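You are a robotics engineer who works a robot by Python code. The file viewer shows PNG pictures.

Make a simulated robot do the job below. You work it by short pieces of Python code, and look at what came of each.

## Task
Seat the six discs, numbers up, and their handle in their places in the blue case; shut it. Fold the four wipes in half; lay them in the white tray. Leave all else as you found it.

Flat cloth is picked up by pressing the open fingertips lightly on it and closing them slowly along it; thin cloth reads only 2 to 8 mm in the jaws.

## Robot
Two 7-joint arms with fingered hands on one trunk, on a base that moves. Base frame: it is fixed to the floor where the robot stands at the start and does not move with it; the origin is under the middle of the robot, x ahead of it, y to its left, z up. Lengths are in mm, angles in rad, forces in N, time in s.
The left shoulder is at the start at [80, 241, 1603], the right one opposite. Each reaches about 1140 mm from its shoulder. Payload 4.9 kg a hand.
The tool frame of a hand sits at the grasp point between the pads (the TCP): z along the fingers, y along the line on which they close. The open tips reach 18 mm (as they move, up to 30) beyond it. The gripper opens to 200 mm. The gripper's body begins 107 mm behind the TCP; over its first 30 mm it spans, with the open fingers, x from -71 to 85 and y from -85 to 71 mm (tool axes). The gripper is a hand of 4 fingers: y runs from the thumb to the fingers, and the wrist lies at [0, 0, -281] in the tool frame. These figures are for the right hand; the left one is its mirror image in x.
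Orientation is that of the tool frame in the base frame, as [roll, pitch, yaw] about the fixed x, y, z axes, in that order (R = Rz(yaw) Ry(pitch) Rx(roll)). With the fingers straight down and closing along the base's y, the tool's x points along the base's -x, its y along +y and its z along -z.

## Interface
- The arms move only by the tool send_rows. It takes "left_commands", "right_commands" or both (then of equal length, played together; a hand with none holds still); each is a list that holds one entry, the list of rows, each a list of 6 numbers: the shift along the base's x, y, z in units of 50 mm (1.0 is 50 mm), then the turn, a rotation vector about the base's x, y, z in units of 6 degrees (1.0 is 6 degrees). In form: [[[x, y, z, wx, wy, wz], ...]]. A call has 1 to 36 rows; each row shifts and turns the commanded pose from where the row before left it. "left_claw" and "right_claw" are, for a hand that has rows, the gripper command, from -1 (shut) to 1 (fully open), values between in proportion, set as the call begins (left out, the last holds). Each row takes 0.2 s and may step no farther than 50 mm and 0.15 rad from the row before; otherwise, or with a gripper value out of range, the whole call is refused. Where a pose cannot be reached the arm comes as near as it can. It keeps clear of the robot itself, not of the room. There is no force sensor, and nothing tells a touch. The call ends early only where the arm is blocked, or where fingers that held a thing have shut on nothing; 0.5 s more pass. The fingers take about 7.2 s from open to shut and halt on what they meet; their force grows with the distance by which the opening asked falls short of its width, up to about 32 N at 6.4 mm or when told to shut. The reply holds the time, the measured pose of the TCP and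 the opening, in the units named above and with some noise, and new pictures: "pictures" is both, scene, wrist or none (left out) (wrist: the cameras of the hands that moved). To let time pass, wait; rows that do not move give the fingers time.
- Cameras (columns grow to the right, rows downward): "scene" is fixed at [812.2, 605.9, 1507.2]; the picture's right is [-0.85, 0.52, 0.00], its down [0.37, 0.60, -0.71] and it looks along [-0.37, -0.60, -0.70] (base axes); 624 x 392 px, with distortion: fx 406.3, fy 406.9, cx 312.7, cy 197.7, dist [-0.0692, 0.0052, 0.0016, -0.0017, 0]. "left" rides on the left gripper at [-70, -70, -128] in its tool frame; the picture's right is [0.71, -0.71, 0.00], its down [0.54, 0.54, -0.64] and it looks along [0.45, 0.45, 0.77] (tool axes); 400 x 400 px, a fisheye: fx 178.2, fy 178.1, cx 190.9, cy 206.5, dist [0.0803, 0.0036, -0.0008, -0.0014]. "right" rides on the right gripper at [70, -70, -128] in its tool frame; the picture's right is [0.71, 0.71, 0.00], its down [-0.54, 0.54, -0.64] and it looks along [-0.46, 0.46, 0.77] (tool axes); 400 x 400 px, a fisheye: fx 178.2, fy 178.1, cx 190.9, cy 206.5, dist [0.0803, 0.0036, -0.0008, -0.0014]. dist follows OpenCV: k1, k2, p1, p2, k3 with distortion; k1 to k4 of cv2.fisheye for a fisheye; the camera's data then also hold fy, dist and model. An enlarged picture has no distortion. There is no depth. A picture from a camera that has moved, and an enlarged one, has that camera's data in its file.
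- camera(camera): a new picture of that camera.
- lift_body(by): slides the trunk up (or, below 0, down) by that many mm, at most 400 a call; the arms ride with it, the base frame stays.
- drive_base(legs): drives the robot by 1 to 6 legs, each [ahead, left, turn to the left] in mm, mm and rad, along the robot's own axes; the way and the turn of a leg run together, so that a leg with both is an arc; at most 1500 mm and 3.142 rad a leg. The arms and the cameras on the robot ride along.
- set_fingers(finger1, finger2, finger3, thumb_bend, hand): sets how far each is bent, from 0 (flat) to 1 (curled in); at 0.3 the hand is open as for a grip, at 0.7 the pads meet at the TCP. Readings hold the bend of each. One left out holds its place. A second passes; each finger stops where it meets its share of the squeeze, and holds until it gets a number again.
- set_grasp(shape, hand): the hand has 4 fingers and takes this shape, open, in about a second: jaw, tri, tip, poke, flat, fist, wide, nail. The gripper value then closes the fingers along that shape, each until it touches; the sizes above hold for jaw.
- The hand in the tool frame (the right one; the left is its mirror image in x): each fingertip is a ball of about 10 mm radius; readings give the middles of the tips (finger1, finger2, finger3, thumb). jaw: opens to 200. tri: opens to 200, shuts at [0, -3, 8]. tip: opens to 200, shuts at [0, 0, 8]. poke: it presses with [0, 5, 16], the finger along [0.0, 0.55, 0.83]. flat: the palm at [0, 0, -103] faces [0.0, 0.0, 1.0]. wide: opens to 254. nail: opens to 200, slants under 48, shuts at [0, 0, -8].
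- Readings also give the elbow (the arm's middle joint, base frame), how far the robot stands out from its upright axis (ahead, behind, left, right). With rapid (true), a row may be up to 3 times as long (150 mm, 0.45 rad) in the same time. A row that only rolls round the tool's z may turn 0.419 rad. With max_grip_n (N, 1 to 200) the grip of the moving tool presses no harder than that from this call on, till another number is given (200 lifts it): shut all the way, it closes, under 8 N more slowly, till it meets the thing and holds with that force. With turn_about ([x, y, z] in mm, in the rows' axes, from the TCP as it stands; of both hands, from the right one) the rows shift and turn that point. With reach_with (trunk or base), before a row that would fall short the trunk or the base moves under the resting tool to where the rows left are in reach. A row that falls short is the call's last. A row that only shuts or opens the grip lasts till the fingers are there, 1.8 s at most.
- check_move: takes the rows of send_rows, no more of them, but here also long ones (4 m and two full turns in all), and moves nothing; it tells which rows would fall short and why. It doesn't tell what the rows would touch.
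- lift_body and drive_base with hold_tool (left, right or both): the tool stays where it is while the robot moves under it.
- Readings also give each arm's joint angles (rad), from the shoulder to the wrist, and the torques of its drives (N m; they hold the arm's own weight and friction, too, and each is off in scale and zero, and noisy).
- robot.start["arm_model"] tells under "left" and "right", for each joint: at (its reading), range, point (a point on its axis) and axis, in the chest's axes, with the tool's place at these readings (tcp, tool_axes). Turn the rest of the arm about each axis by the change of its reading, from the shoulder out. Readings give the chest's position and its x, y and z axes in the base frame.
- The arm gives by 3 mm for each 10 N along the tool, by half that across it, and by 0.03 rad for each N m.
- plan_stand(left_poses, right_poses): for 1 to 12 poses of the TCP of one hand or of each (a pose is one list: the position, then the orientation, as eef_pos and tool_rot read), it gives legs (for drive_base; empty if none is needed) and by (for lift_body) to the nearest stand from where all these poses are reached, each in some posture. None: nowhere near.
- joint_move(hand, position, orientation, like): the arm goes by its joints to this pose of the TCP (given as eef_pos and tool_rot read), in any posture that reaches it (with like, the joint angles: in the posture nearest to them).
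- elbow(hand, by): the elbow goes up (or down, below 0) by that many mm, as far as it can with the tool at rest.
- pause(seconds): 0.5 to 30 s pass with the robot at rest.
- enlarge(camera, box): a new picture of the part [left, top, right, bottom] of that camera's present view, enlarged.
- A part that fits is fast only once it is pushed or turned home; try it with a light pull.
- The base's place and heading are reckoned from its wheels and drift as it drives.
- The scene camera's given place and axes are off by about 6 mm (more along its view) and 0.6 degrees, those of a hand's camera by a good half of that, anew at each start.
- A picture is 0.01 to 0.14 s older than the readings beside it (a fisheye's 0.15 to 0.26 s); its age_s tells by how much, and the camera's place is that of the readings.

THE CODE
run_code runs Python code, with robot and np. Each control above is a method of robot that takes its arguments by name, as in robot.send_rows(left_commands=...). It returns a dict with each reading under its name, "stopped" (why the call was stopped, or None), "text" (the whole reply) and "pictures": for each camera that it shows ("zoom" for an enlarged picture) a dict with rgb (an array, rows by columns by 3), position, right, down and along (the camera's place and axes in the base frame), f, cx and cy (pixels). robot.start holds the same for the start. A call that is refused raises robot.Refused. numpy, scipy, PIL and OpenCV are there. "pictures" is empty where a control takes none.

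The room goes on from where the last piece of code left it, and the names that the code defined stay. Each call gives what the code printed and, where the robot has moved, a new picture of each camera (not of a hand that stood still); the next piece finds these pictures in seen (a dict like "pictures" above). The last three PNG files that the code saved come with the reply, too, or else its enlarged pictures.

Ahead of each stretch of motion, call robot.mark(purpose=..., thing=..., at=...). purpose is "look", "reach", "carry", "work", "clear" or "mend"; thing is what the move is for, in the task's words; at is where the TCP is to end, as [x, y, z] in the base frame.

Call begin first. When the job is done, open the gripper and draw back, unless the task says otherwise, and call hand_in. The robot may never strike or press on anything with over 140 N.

Request:
begin()

```text
The code runs in /workdir/runs/start0.
time_s: 0.0
left_eef_pos: [550.2, 205.8, 970.0]
left_tool_rot: [-3.142, -0.002, -3.142]
left_grip_width: 199.9
left_shape: jaw
left_bend: [0.3, 0.3, 0.3, 0.3]
left_fingertips: [[-110.3, 0.0, 7.8], [-0.3, 110.0, 7.6], [110.0, 0.3, 8.2], [0.2, -110.4, 8.0]]
left_joint angles: [1.166, 0.614, -1.747, 1.85, 0.607, -1.698, 2.279]
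left_joint torques: [0.13, 19.47, 7.53, 12.36, 0.09, 0.1, 0.09]
left_elbow: [217.0, 456.0, 1234.0]
right_eef_pos: [562.1, -376.8, 1019.7]
right_tool_rot: [-3.14, -0.002, -3.142]
right_grip_width: 199.9
right_shape: jaw
right_bend: [0.3, 0.3, 0.3, 0.3]
right_fingertips: [[108.3, 0.3, 7.1], [-0.8, 108.6, 8.1], [-108.5, 0.5, 7.9], [-0.3, -110.3, 7.9]]
right_joint angles: [-0.84, 0.744, 1.669, 1.861, -0.747, -1.717, -2.571]
right_joint torques: [0.27, 22.25, -12.19, 8.0, 0.12, 0.08, 0.34]
right_elbow: [311.0, -45.0, 1271.0]
trunk travel left (down, up): [-621.0, 219.0]
robot x, y, heading: [0.9, 0.2, 0.001]
stands out: [680.0, 300.0, 550.0, 500.0]
chest position: [5.9, 1.3, 1603.1]
chest axes: [[1.0, 0.0, -0.0037], [0.0, 1.0, -0.0008], [0.0037, 0.0008, 1.0]]
at 0 s; pictures: scene, right, left
```

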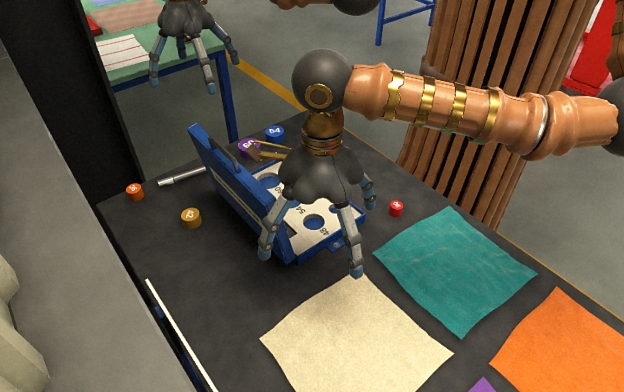

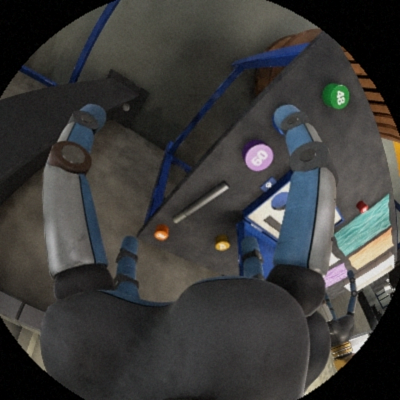

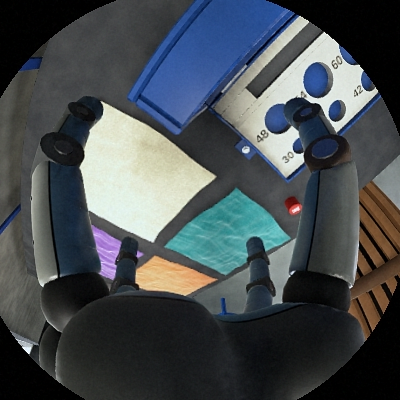

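```python
import json
print(robot.start.keys())
print(robot.start['arm_model'])
for k,v in robot.start['pictures'].items():
    print(k, {a:(b if a!='rgb' else b.shape) for a,b in v.items()})
print(robot.start['text'])
r=robot.enlarge(camera='scene', box=[100,100,420,300])
print(r.keys(), {a:(b if a!='rgb' else b.shape) for a,b in r['pictures']['zoom'].items()})
```

```text
dict_keys(['stopped', 'text', 'time_s', 'left_eef_pos', 'left_tool_rot', 'left_grip_width', 'left_shape', 'left_bend', 'left_fingertips', 'left_joint angles', 'left_joint torques', 'left_elbow', 'right_eef_pos', 'right_tool_rot', 'right_grip_width', 'right_shape', 'right_bend', 'right_fingertips', 'right_joint angles', 'right_joint torques', 'right_elbow', 'trunk travel left (down, up)', 'robot x, y, heading', 'stands out', 'chest position', 'chest axes', 'pictures', 'arm_model'])
{'left': {'at': [1.16623, 0.61418, -1.74725, 1.85092, 0.60772, -1.69838, 2.27957], 'range': [[-1.8675, 1.8675], [-1.15192, 2.16421], [-2.56563, 2.56563], [0.03491, 2.56563], [-2.86234, 2.86234], [-2.00713, 2.00713], [-3.00197, 3.00197]], 'point': [[73.6, 239.5, 110.9], [74.0, 239.6, 0.6], [104.9, 310.8, -108.8], [212.0, 455.3, -368.4], [330.2, 385.2, -384.6], [541.4, 203.9, -347.9], [541.8, 204.0, -417.9]], 'axis': [[-0.0037, -0.0008, 1.0], [0.9192, -0.3937, 0.0031], [-0.2299, -0.5304, 0.816], [-0.4759, -0.6701, -0.5696], [-0.7523, 0.6457, -0.131], [-0.6508, -0.7592, -0.0043], [-0.0056, -0.0008, 1.0]], 'slides': [False, False, False, False, False, False, False], 'tcp': [543.0, 204.2, -628.6], 'tool_axes': [[-1.0, -0.0001, -0.0056], [-0.0001, 1.0, 0.0008], [0.0056, 0.0008, -1.0]]}, 'right': {'at': [-0.83881, 0.74351, 1.66819, 1.86087, -0.74735, -1.7174, -2.5707], 'range': [[-1.8675, 1.8675], [-1.15192, 2.16421], [-2.56563, 2.56563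], [0.03491, 2.56563], [-2.86234, 2.86234], [-2.00713, 2.00713], [-3.00197, 3.00197]], 'point': [[73.6, -242.4, 110.5], [74.0, -242.3, 0.2], [135.1, -174.6, -98.2], [306.3, -46.6, -330.6], [403.0, -145.0, -340.8], [552.8, -378.7, -299.1], [553.2, -378.7, -369.1]], 'axis': [[0.0037, 0.0008, -1.0], [0.7439, -0.6683, 0.0022], [0.4551, 0.5042, -0.7339], [-0.5594, -0.4794, -0.6762], [0.5336, -0.8326, 0.1488], [-0.8415, -0.5403, -0.0056], [0.0062, 0.0006, -1.0]], 'slides': [False, False, False, False, False, False, False], 'tcp': [554.5, -378.6, -579.8], 'tool_axes': [[-1.0, 0.0001, -0.0062], [0.0001, 1.0, 0.0006], [0.0062, 0.0006, -1.0]]}}
scene {'position': array([ 812.2,  605.9, 1507.2]), 'right': array([-0.8522,  0.5232,  0.    ]), 'down': array([ 0.3687,  0.6005, -0.7095]), 'along': array([-0.3712, -0.6046, -0.7047]), 'f': 406.3, 'cx': 312.7, 'cy': 197.7, 'fy': 406.9, 'dist': array([-0.0692,  0.0052,  0.0016, -0.0017,  0.    ]), 'model': 'radial', 'age_s': 0.019, 'rgb': (392, 624, 3)}
right {'position': array([ 491.8, -446.6, 1147.7]), 'right': array([-7.064e-01,  7.079e-01,  7.000e-04]), 'down': array([0.543 , 0.5413, 0.6419]), 'along': array([ 0.4541,  0.4538, -0.7667]), 'f': 178.2, 'cx': 190.9, 'cy': 206.5, 'fy': 178.1, 'dist': array([ 0.0803,  0.0036, -0.0008, -0.0014]), 'model': 'fisheye', 'age_s': 0.192, 'rgb': (400, 400, 3)}
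left {'position': array([ 620.4,  135.9, 1098.1]), 'right': array([-0.7077, -0.7065,  0.0015]), 'down': array([-0.5399,  0.5423,  0.6438]), 'along': array([-0.4557,  0.4548, -0.7652]), 'f': 178.2, 'cx': 190.9, 'cy': 206.5, 'fy': 178.1, 'dist': array([ 0.0803,  0.0036, -0.0008, -0.0014]), 'model': 'fisheye', 'age_s': 0.213, 'rgb': (400, 400, 3)}
time_s: 0.0
left_eef_pos: [550.2, 205.8, 970.0]
left_tool_rot: [-3.142, -0.002, -3.142]
left_grip_width: 199.9
left_shape: jaw
left_bend: [0.3, 0.3, 0.3, 0.3]
left_fingertips: [[-110.3, 0.0, 7.8], [-0.3, 110.0, 7.6], [110.0, 0.3, 8.2], [0.2, -110.4, 8.0]]
left_joint angles: [1.166, 0.614, -1.747, 1.85, 0.607, -1.698, 2.279]
left_joint torques: [0.13, 19.47, 7.53, 12.36, 0.09, 0.1, 0.09]
left_elbow: [217.0, 456.0, 1234.0]
right_eef_pos: [562.1, -376.8, 1019.7]
right_tool_rot: [-3.14, -0.002, -3.142]
right_grip_width: 199.9
right_shape: jaw
right_bend: [0.3, 0.3, 0.3, 0.3]
right_fingertips: [[108.3, 0.3, 7.1], [-0.8, 108.6, 8.1], [-108.5, 0.5, 7.9], [-0.3, -110.3, 7.9]]
right_joint angles: [-0.84, 0.744, 1.669, 1.861, -0.747, -1.717, -2.571]
right_joint torques: [0.27, 22.25, -12.19, 8.0, 0.12, 0.08, 0.34]
right_elbow: [311.0, -45.0, 1271.0]
trunk travel left (down, up): [-621.0, 219.0]
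robot x, y, heading: [0.9, 0.2, 0.001]
stands out: [680.0, 300.0, 550.0, 500.0]
chest position: [5.9, 1.3, 1603.1]
chest axes: [[1.0, 0.0, -0.0037], [0.0, 1.0, -0.0008], [0.0037, 0.0008, 1.0]]
dict_keys(['stopped', 'text', '1.90 times; it has an f, cx and cy of its own', 'pictures']) {'position': array([ 812.2,  605.9, 1507.2]), 'right': array([-0.8522,  0.5232,  0.    ]), 'down': array([ 0.3687,  0.6005, -0.7095]), 'along': array([-0.3712, -0.6046, -0.7047]), 'f': 773.2, 'cx': 415.4, 'cy': 190.2, 'age_s': 0.019, 'rgb': (388, 624, 3)}
at 0 s; pictures: 002_zoom.png
```

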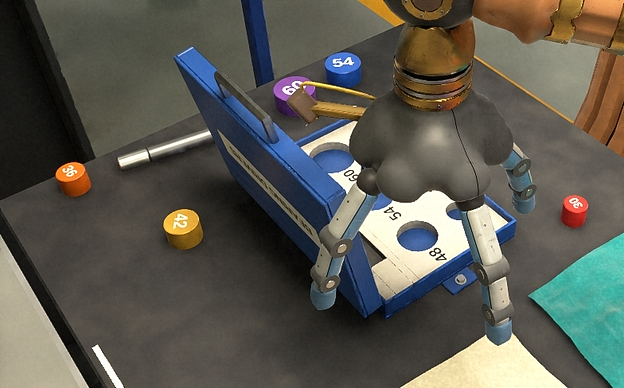

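```python
from PIL import Image
import cv2
def save(p,name,scale=1):
    im=p['rgb'] if isinstance(p,dict) else p
    im=np.asarray(im).astype(np.uint8)
    if scale!=1: im=cv2.resize(im,None,fx=scale,fy=scale,interpolation=cv2.INTER_CUBIC)
    Image.fromarray(im).save(name)
Z={}
def zoom(cam,box,name=None):
    r=robot.enlarge(camera=cam,box=box); p=r['pictures']['zoom']
    if name: Z[name]=p
    return p
S0=robot.start['pictures']
p=zoom('left',[190,0,400,230],'l0case')
p=zoom('right',[130,60,400,300],'r0')
p=zoom('left',[60,70,310,320],'l0wipes')
```

```text
at 0 s; pictures: 003_zoom.png, 004_zoom.png, 005_zoom.png
```

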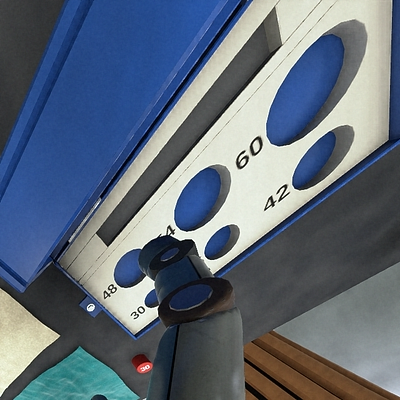

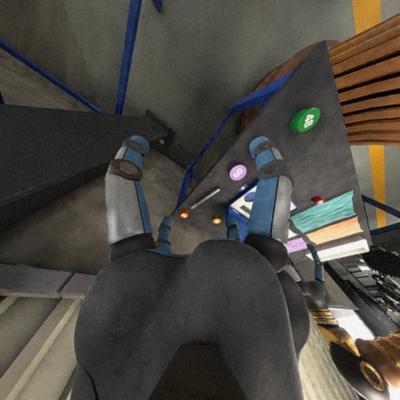

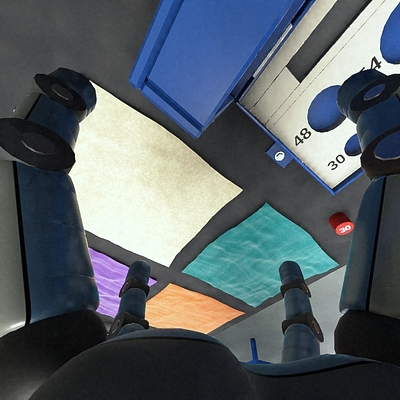

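```python
from scipy.spatial.transform import Rotation as Rot
np.set_printoptions(precision=1,suppress=True,linewidth=160)
def camR(p):
    return np.array([p['right'],p['down'],p['along']],float)
def Kof(p):
    return np.array([[p['f'],0,p['cx']],[0,p.get('fy',p['f']),p['cy']],[0,0,1.]])
def rays(p,uv):
    uv=np.asarray(uv,float).reshape(-1,2)
    K=Kof(p); m=p.get('model')
    if m=='fisheye':
        x=(uv[:,0]-K[0,2])/K[0,0]; y=(uv[:,1]-K[1,2])/K[1,1]
        td=np.hypot(x,y); k=p['dist']; t=td.copy()
        for i in range(20):
            f=t*(1+k[0]*t**2+k[1]*t**4+k[2]*t**6+k[3]*t**8)-td
            df=1+3*k[0]*t**2+5*k[1]*t**4+7*k[2]*t**6+9*k[3]*t**8
            t-=f/df
        s=np.sin(t)/np.maximum(td,1e-9)
        d=np.stack([x*s,y*s,np.cos(t)],1)
    elif m=='radial':
        n=cv2.undistortPoints(uv.reshape(-1,1,2),K,np.asarray(p['dist'],float)).reshape(-1,2)
        d=np.c_[n,np.ones(len(n))]
    else:
        d=np.c_[(uv[:,0]-K[0,2])/K[0,0],(uv[:,1]-K[1,2])/K[1,1],np.ones(len(uv))]
    d=d@camR(p); return d/np.linalg.norm(d,axis=1,keepdims=True)
def proj(p,P):
    P=np.asarray(P,float).reshape(-1,3)
    c=(P-p['position'])@camR(p).T
    K=Kof(p); m=p.get('model')
    if m=='fisheye':
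        r=np.hypot(c[:,0],c[:,1]); t=np.arctan2(r,c[:,2]); k=p['dist']
        td=t*(1+k[0]*t**2+k[1]*t**4+k[2]*t**6+k[3]*t**8)
        td=np.where(t>1.45,10,td)
        x=c[:,0]/np.maximum(r,1e-9)*td; y=c[:,1]/np.maximum(r,1e-9)*td
    else:
        z=np.where(c[:,2]>1,c[:,2],1e-3)
        x=c[:,0]/z; y=c[:,1]/z
        if m=='radial':
            k1,k2,p1,p2,k3=p['dist']; r2=x*x+y*y; a=1+k1*r2+k2*r2**2+k3*r2**3
            x,y=x*a+2*p1*x*y+p2*(r2+2*x*x), y*a+p1*(r2+2*y*y)+2*p2*x*y
    return np.c_[K[0,0]*x+K[0,2],K[1,1]*y+K[1,2]]
def onz(p,uv,z):
    d=rays(p,uv); o=np.asarray(p['position'],float)
    t=(z-o[2])/d[:,2]; R=o+d*t[:,None]
    return R[0] if np.ndim(uv)==1 else R
def tri(*obs):
    A=np.zeros((3,3)); b=np.zeros(3); L=[]
    for p,uv in obs:
        d=rays(p,uv)[0]; o=np.asarray(p['position'],float); M=np.eye(3)-np.outer(d,d); A+=M; b+=M@o; L.append((M,o))
    X=np.linalg.solve(A,b)
    return X,np.array([np.linalg.norm(M@(X-o)) for M,o in L])
def ortho(p,z,x0,x1,y0,y1,s=1.0,grid=50,name=None):
    # picture: up = +x, left = +y
    xs=np.arange(x1,x0,-1/s); ys=np.arange(y1,y0,-1/s)
    X,Y=np.meshgrid(xs,ys,indexing='ij')
    uv=proj(p,np.c_[X.ravel(),Y.ravel(),np.full(X.size,z)]).reshape(*X.shape,2).astype(np.float32)
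    im=cv2.remap(np.ascontiguousarray(p['rgb']).astype(np.uint8),uv[...,0],uv[...,1],cv2.INTER_CUBIC)
    if grid:
        ov=im.copy()
        for x in np.arange(np.ceil(x0/grid)*grid,x1,grid):
            r=int(round((x1-x)*s)); cv2.line(ov,(0,r),(im.shape[1],r),(0,255,255),1); cv2.putText(im,str(int(x)),(2,r-2),0,0.38,(255,255,0),1);cv2.putText(ov,str(int(x)),(2,r-2),0,0.38,(255,255,0),1)
        for y in np.arange(np.ceil(y0/grid)*grid,y1,grid):
            c=int(round((y1-y)*s)); cv2.line(ov,(c,0),(c,im.shape[0]),(0,255,255),1); cv2.putText(im,str(int(y)),(c+2,10),0,0.38,(255,255,0),1);cv2.putText(ov,str(int(y)),(c+2,10),0,0.38,(255,255,0),1)
        im=cv2.addWeighted(im,0.75,ov,0.25,0)
    if name: save(im,name)
    return im
sc,L0,R0=S0['scene'],S0['left'],S0['right']
print('30',tri((sc,(397,205)),(L0,(295,209)),(R0,(364,205))))
print('teal corner',tri((sc,(372.5,254)),(L0,(237,187))))
print('cream corner',tri((sc,(453,354)),(L0,(216,176))))
print('42',tri((sc,(190,214)),(R0,(223,245))))
print('36',tri((sc,(134,188)),(R0,(161,234))))
print('60',tri((sc,(250,145)),(R0,(259,158))))
print('table corner',tri((sc,(96,204)),(R0,(139,240))))
save(L0,'a.png',2.5); save(R0,'b.png',2.5); save(sc,'c.png',2)
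```

```text
30 (array([290.4, 139.4, 818.6]), array([1.3, 6.2, 5.1]))
teal corner (array([413.6, 211. , 795.5]), array([3.1, 3.1]))
cream corner (array([177. , 377.5, 291.6]), array([15.4, 15.4]))
42 (array([721.3, -82.7, 824.4]), array([0.2, 0.2]))
36 (array([ 811.8, -242.9,  823.2]), array([0.8, 0.8]))
60 (array([ 493.7, -246.7,  823.3]), array([2.2, 2.2]))
table corner (array([ 907.4, -260.3,  802. ]), array([0.3, 0.3]))
at 0 s; pictures: a.png, b.png, c.png
```

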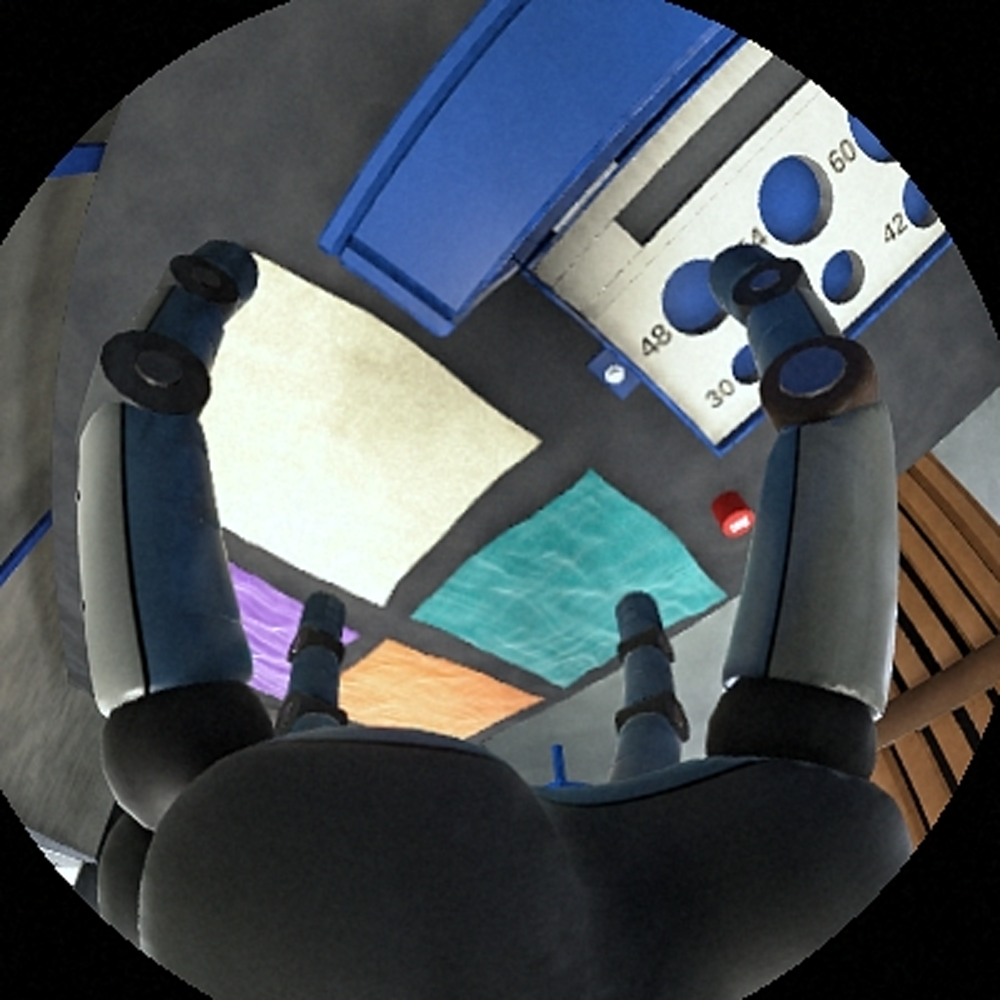

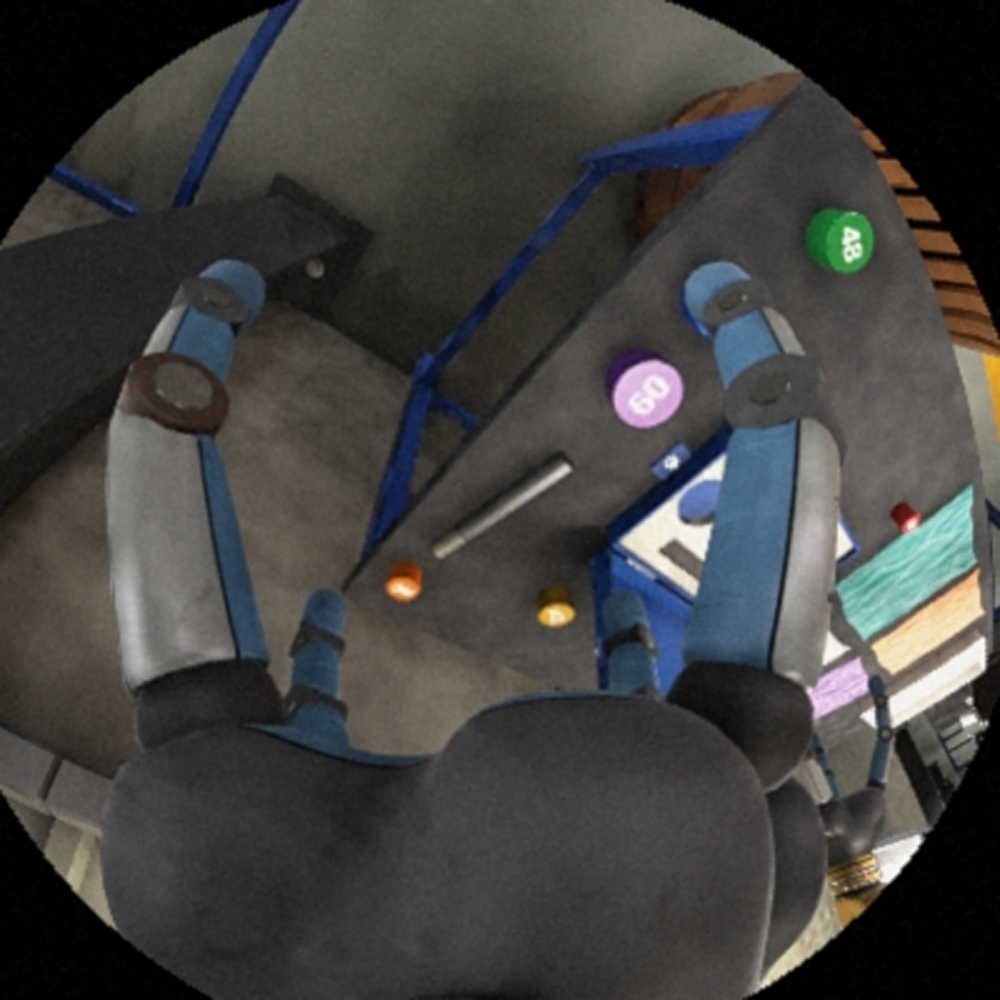

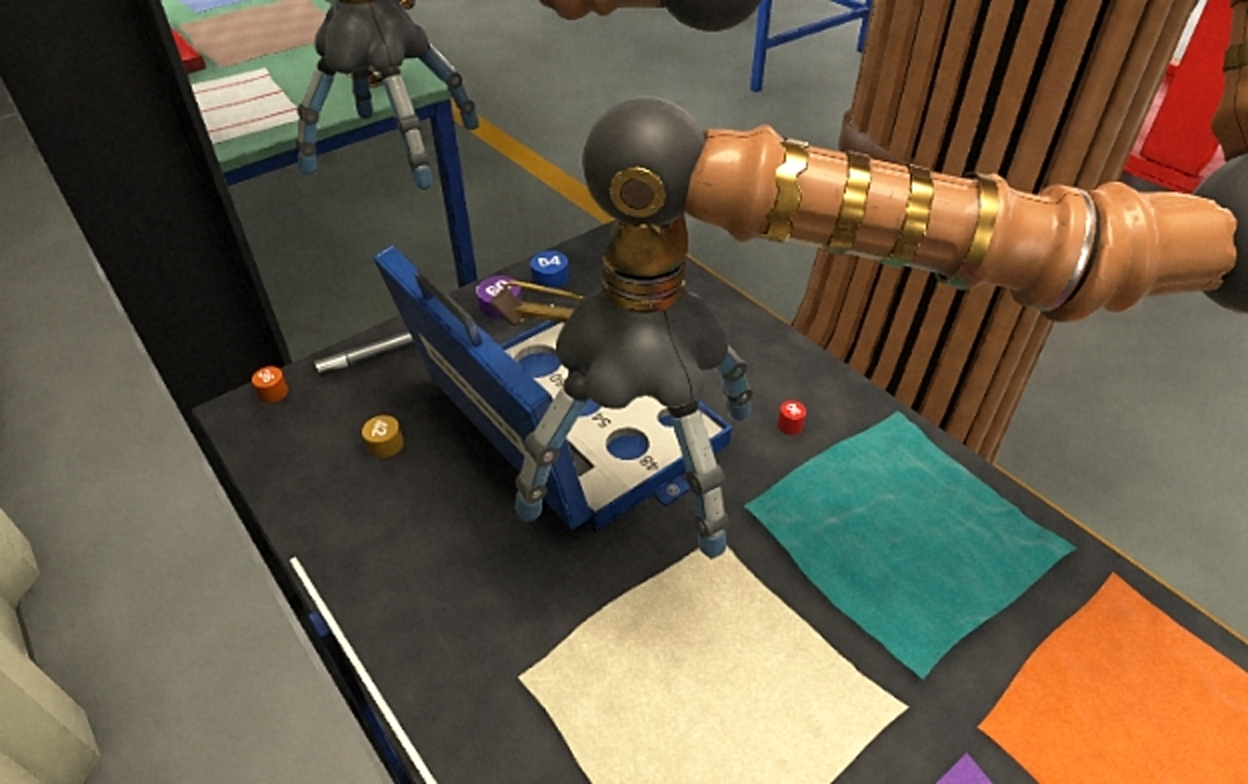

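```python
ortho(sc,798,100,1000,-400,800,s=1.0,grid=100,name='a.png')
ortho(L0,798,100,1000,-300,1200,s=0.8,grid=100,name='b.png')
ortho(R0,798,100,1000,-400,1300,s=0.7,grid=100,name='c.png')
```

```text
at 0 s; pictures: a.png, b.png, c.png
```

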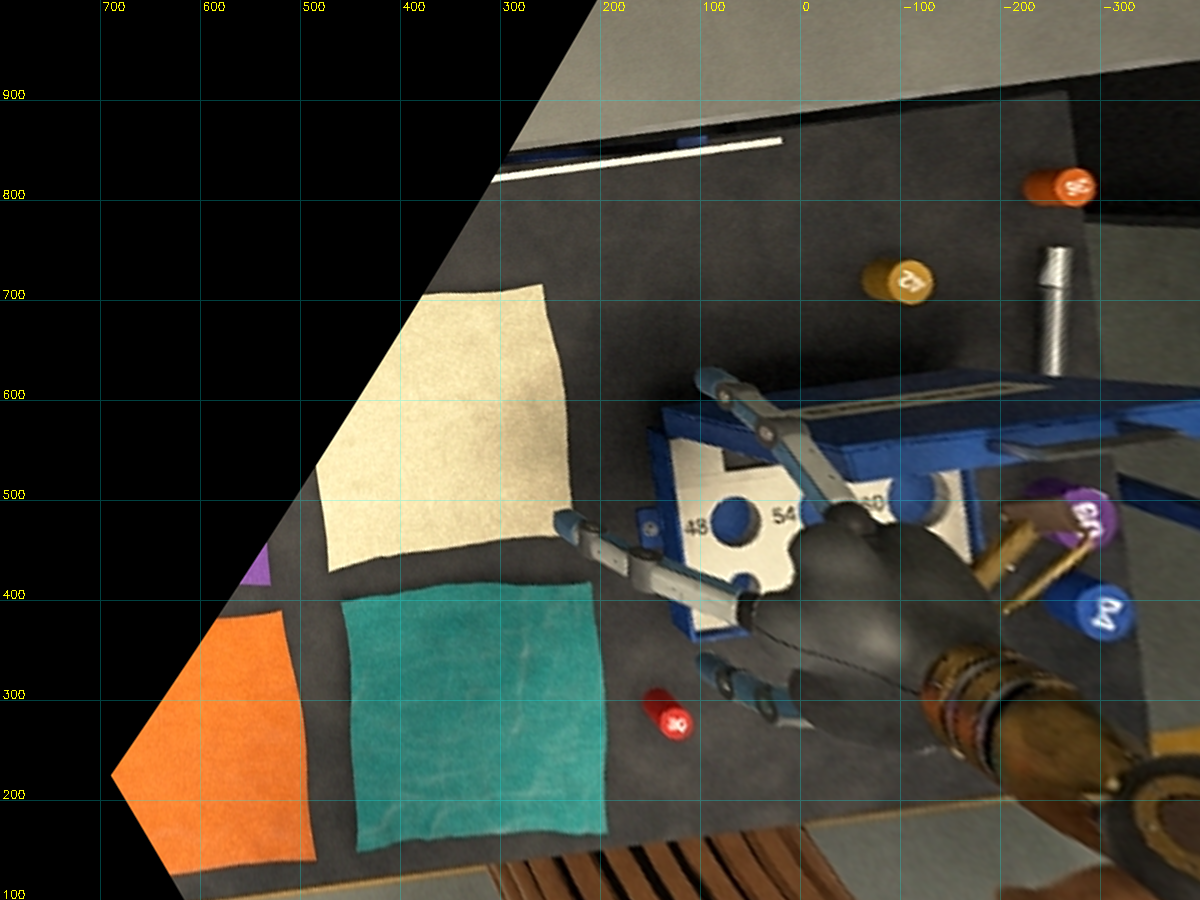

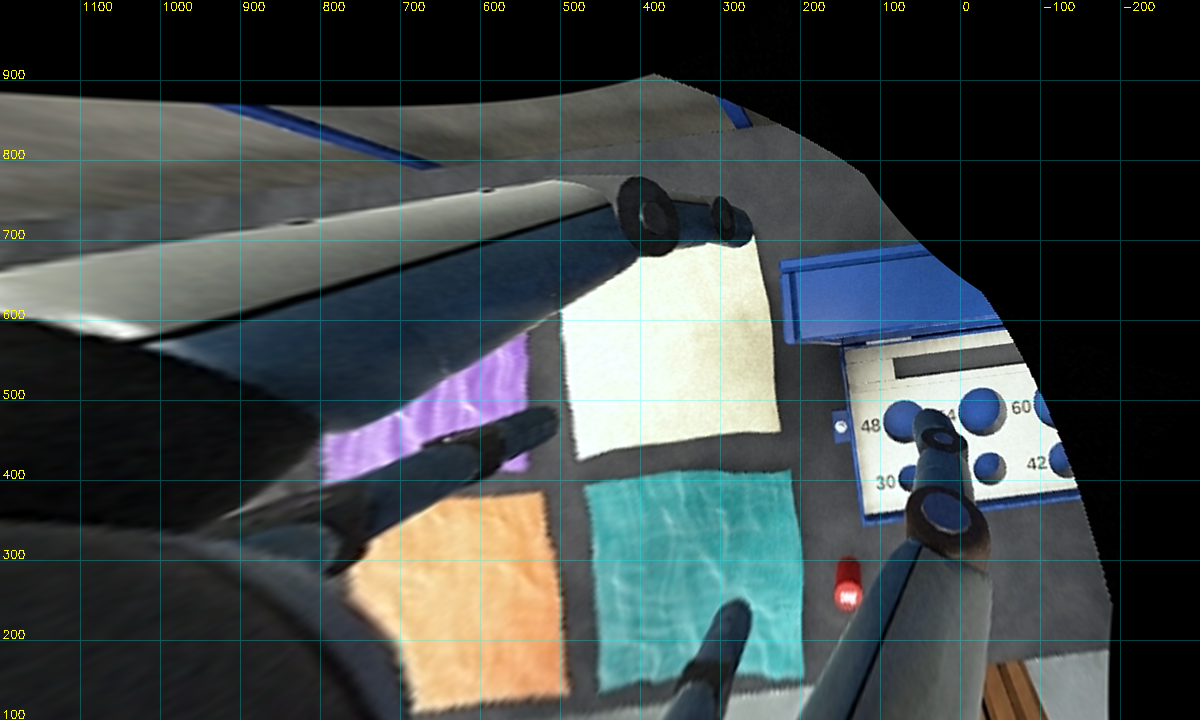

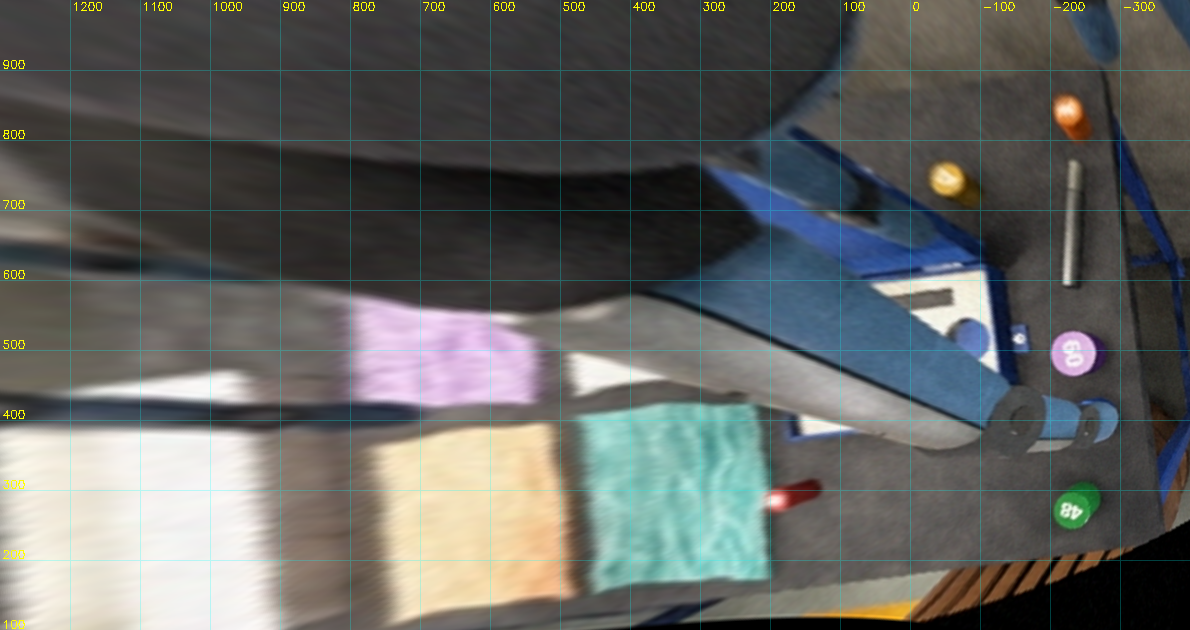

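```python
p=zoom('right',[320,200,400,300],'r0tray')
p=zoom('right',[150,170,240,260],'r0handle')
p=zoom('scene',[110,150,230,240],'s0handle')
```

```text
at 0 s; pictures: 006_zoom.png, 007_zoom.png, 008_zoom.png
```

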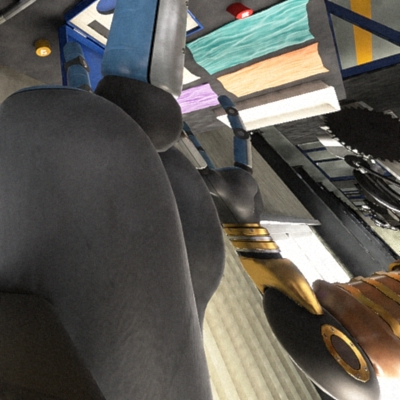

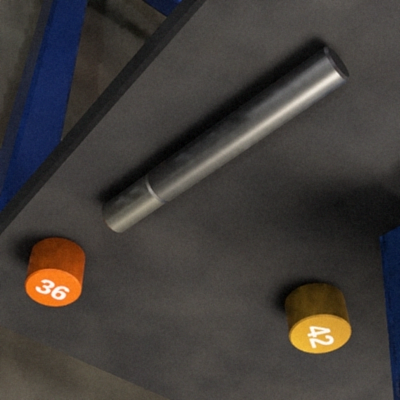

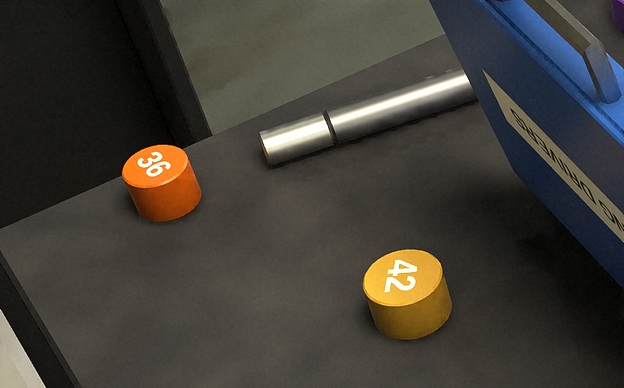

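```python
p=zoom('scene',[175,110,315,230],'s0lid')
p=zoom('scene',[260,180,410,280],'s0case')
p=zoom('left',[220,20,340,140],'l0case2')
```

```text
at 0 s; pictures: 009_zoom.png, 010_zoom.png, 011_zoom.png
```

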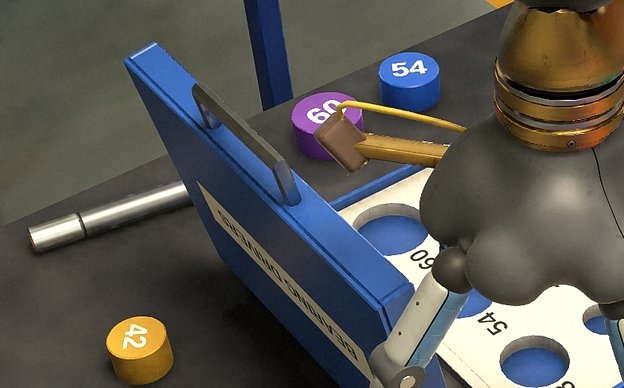

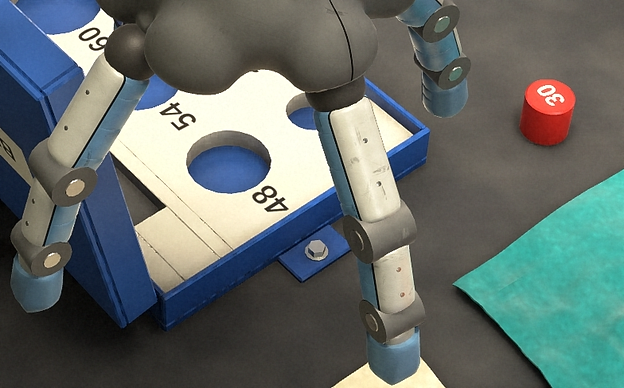

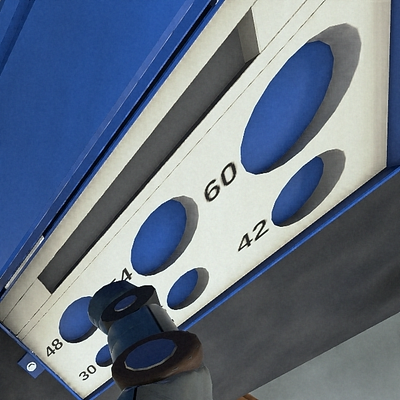

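```python
for k,v in Z.items(): print(k,{a:(b if a!='rgb' else b.shape) for a,b in v.items()})
ortho(Z['l0case2'],820,330,630,-180,180,s=2.5,grid=20,name='a.png')
ortho(Z['s0case'],820,330,630,-180,180,s=2.5,grid=20,name='b.png')
ortho(Z['l0wipes'],820,330,630,-180,180,s=2.5,grid=20,name='c.png')
```

```text
l0case {'position': array([ 620.4,  135.9, 1098.1]), 'right': array([-0.7, -0.7,  0. ]), 'down': array([-0.5,  0.5,  0.6]), 'along': array([-0.5,  0.5, -0.8]), 'f': 170.0, 'cx': 35.2, 'cy': 364.4, 'age_s': 0.213, 'rgb': (400, 400, 3)}
r0 {'position': array([ 491.8, -446.6, 1147.7]), 'right': array([-0.7,  0.7,  0. ]), 'down': array([0.5, 0.5, 0.6]), 'along': array([ 0.5,  0.5, -0.8]), 'f': 93.2, 'cx': 199.8, 'cy': 199.8, 'age_s': 0.192, 'rgb': (400, 400, 3)}
l0wipes {'position': array([ 620.4,  135.9, 1098.1]), 'right': array([-0.7, -0.7,  0. ]), 'down': array([-0.5,  0.5,  0.6]), 'along': array([-0.5,  0.5, -0.8]), 'f': 204.8, 'cx': 212.8, 'cy': 224.5, 'age_s': 0.213, 'rgb': (400, 400, 3)}
r0tray {'position': array([ 491.8, -446.6, 1147.7]), 'right': array([-0.7,  0.7,  0. ]), 'down': array([0.5, 0.5, 0.6]), 'along': array([ 0.5,  0.5, -0.8]), 'f': 181.7, 'cx': 10.2, 'cy': 10.2, 'age_s': 0.192, 'rgb': (400, 400, 3)}
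r0handle {'position': array([ 491.8, -446.6, 1147.7]), 'right': array([-0.7,  0.7,  0. ]), 'down': array([0.5, 0.5, 0.6]), 'along': array([ 0.5,  0.5, -0.8]), 'f': 761.3, 'cx': 180.9, 'cy': 160.8, 'age_s': 0.192, 'rgb': (400, 400, 3)}
s0handle {'position': array([ 812.2,  605.9, 1507.2]), 'right': array([-0.9,  0.5,  0. ]), 'down': array([ 0.4,  0.6, -0.7]), 'along': array([-0.4, -0.6, -0.7]), 'f': 1727.1, 'cx': 925.8, 'cy': 206.7, 'age_s': 0.019, 'rgb': (388, 624, 3)}
s0lid {'position': array([ 812.2,  605.9, 1507.2]), 'right': array([-0.9,  0.5,  0. ]), 'down': array([ 0.4,  0.6, -0.7]), 'along': array([-0.4, -0.6, -0.7]), 'f': 1303.2, 'cx': 531.1, 'cy': 284.3, 'age_s': 0.019, 'rgb': (388, 624, 3)}
s0case {'position': array([ 812.2,  605.9, 1507.2]), 'right': array([-0.9,  0.5,  0. ]), 'down': array([ 0.4,  0.6, -0.7]), 'along': array([-0.4, -0.6, -0.7]), 'f': 1571.2, 'cx': 224.4, 'cy': 68.7, 'age_s': 0.019, 'rgb': (388, 624, 3)}
l0case2 {'position': array([ 620.4,  135.9, 1098.1]), 'right': array([-0.7, -0.7,  0. ]), 'down': array([-0.5,  0.5,  0.6]), 'along': array([-0.5,  0.5, -0.8]), 'f': 202.6, 'cx': -34.7, 'cy': 434.3, 'age_s': 0.213, 'rgb': (400, 400, 3)}
at 0 s; pictures: a.png, b.png, c.png
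```

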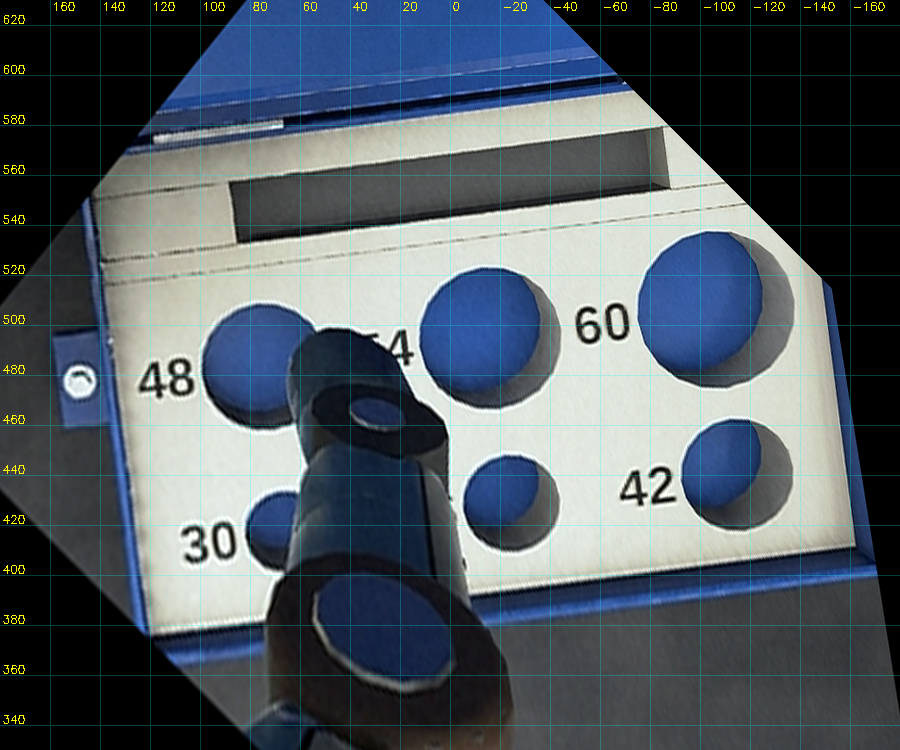

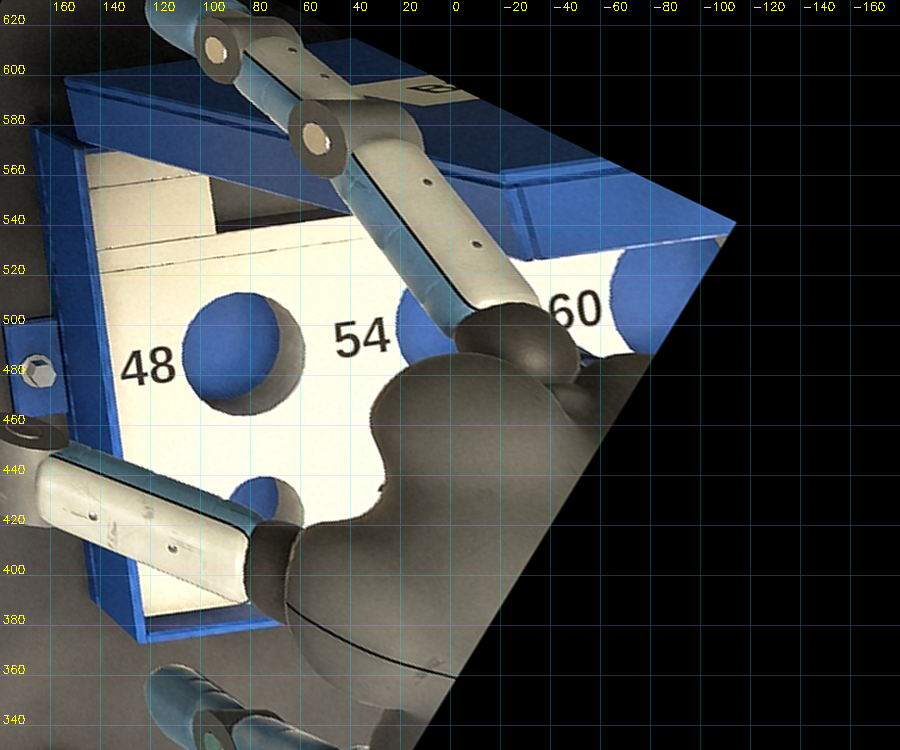

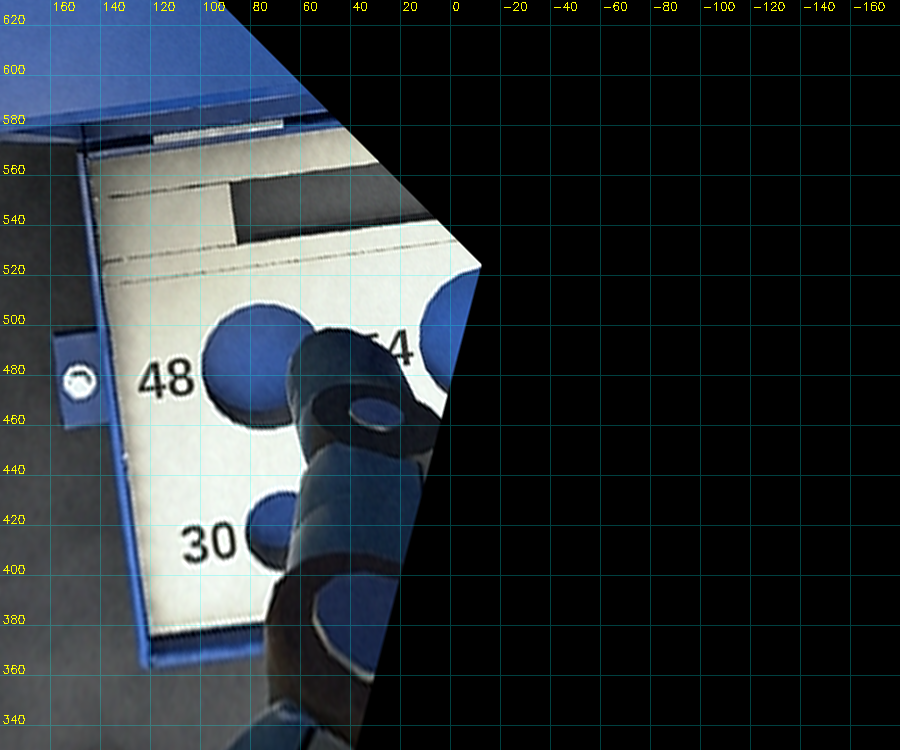

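```python
np.set_printoptions(precision=2,suppress=True,linewidth=160)
p=zoom('left',[115,50,235,150],'l0lid'); save(p,'a.png',2)
p=zoom('scene',[255,185,335,275],'s0lid2'); save(p,'b.png',2)
p=zoom('scene',[175,115,275,205],'s0lid3'); save(p,'c.png',2)
```

```text
at 0 s; pictures: a.png, b.png, c.png
```

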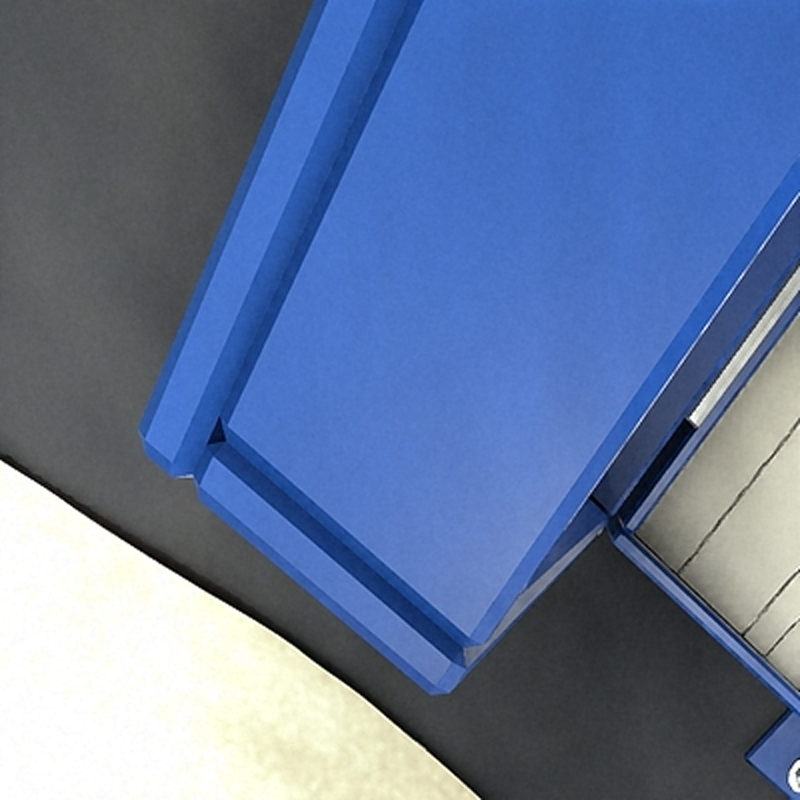

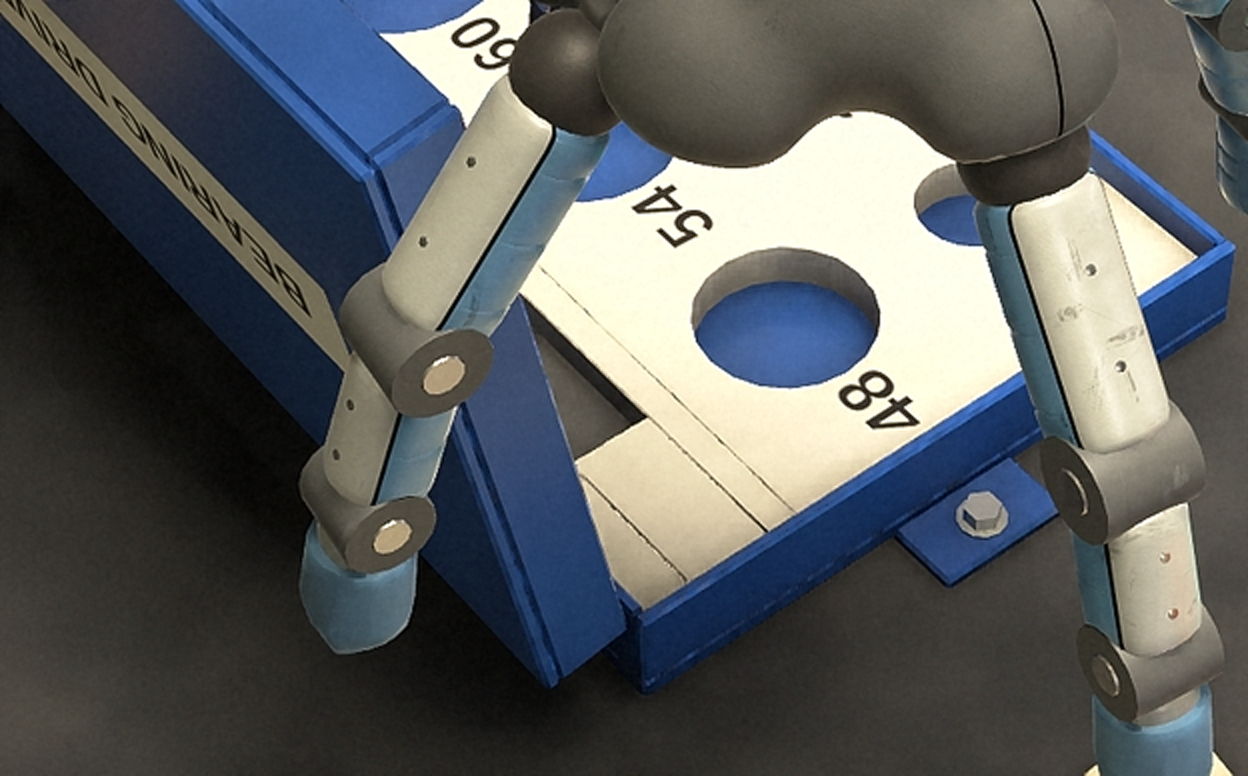

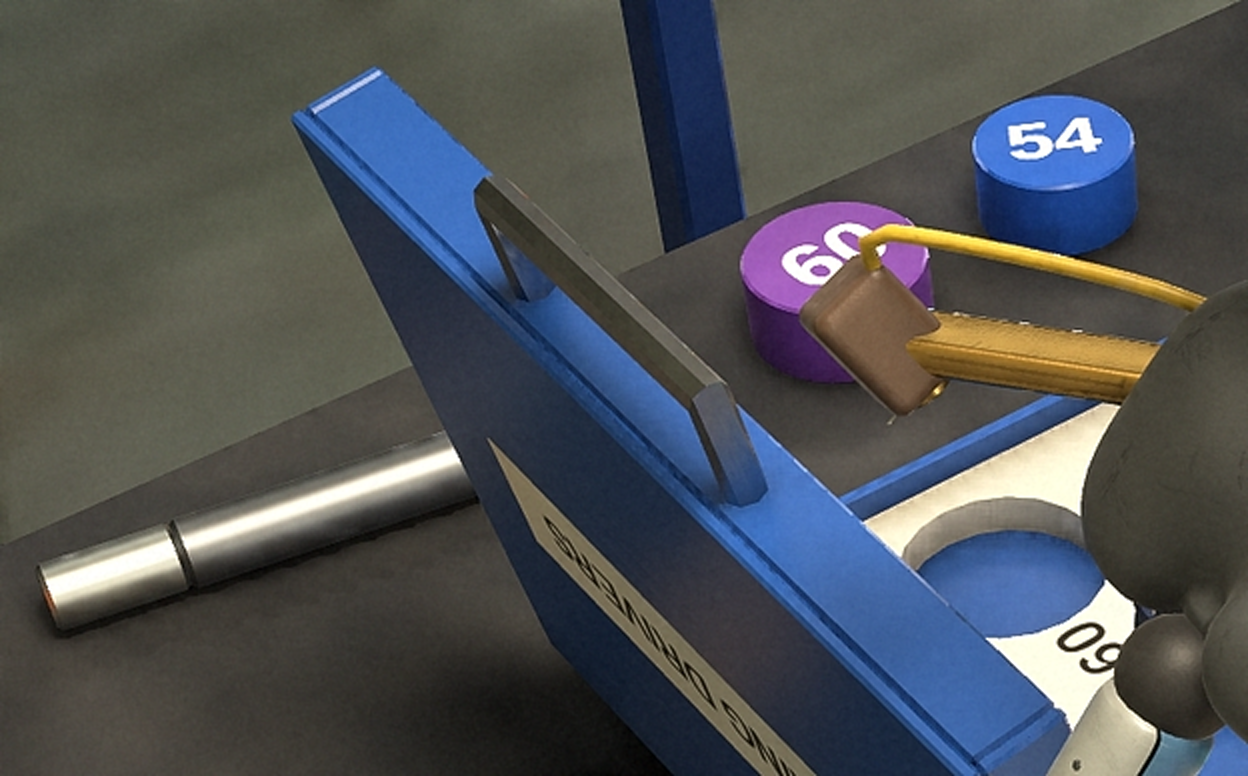

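```python
a,b,c=Z['l0lid'],Z['s0lid2'],Z['s0lid3']
h=lambda u,v:((u+.5)/2-.5,(v+.5)/2-.5)
print('lid top inner-left',tri((a,h(445,690)),(b,h(457,108))))
print('lid top outer-left',tri((a,h(145,445)),(b,h(362,175))))
print('case back-left top',tri((a,h(614,538)),(b,h(640,612))))
print('case back-left bottom on 797',onz(b,h(645,692),797))
print('case front-left top',tri((L0,(718/2.5,452/2.5)),(b,h(1234,244))))
print('lid top right',onz(c,h(380,70),1032),onz(c,h(293,118),1028))
print('handle',onz(c,h(492,180),1060),onz(c,h(718,385),1060), onz(c,h(745,495),1030),onz(c,h(535,290),1030))
for nm,uv in dict(d48=(848/2.5,243/2.5),d60=(648/2.5,394/2.5)).items(): print(nm,onz(R0,uv,823))
print('54',onz(c,h(1054,142),823),'60',onz(c,h(836,258),823))
for r in [(-150,),]: pass
```

```text
lid top inner-left (array([ 608.79,  155.97, 1021.72]), array([0.96, 0.96]))
lid top outer-left (array([ 633.47,  159.83, 1018.92]), array([0.55, 0.55]))
case back-left top (array([570.  , 148.85, 823.46]), array([0.42, 0.42]))
case back-left bottom on 797 [572.24 152.95 797.  ]
case front-left top (array([370.01, 122.07, 819.74]), array([2.06, 2.06]))
lid top right [ 651.06 -112.67 1032.  ] [ 674.17 -110.48 1028.  ]
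handle [ 654.41  -17.88 1060.  ] [ 641.15   71.83 1060.  ] [ 639.54   72.09 1030.  ] [ 650.82  -15.85 1030.  ]
d48 [ 288.34 -246.15  823.  ]
d60 [ 494.91 -247.72  823.  ]
54 [ 402.44 -270.19  823.  ] 60 [ 491.93 -250.55  823.  ]
at 0 s; pictures: none, as the robot has not moved
```

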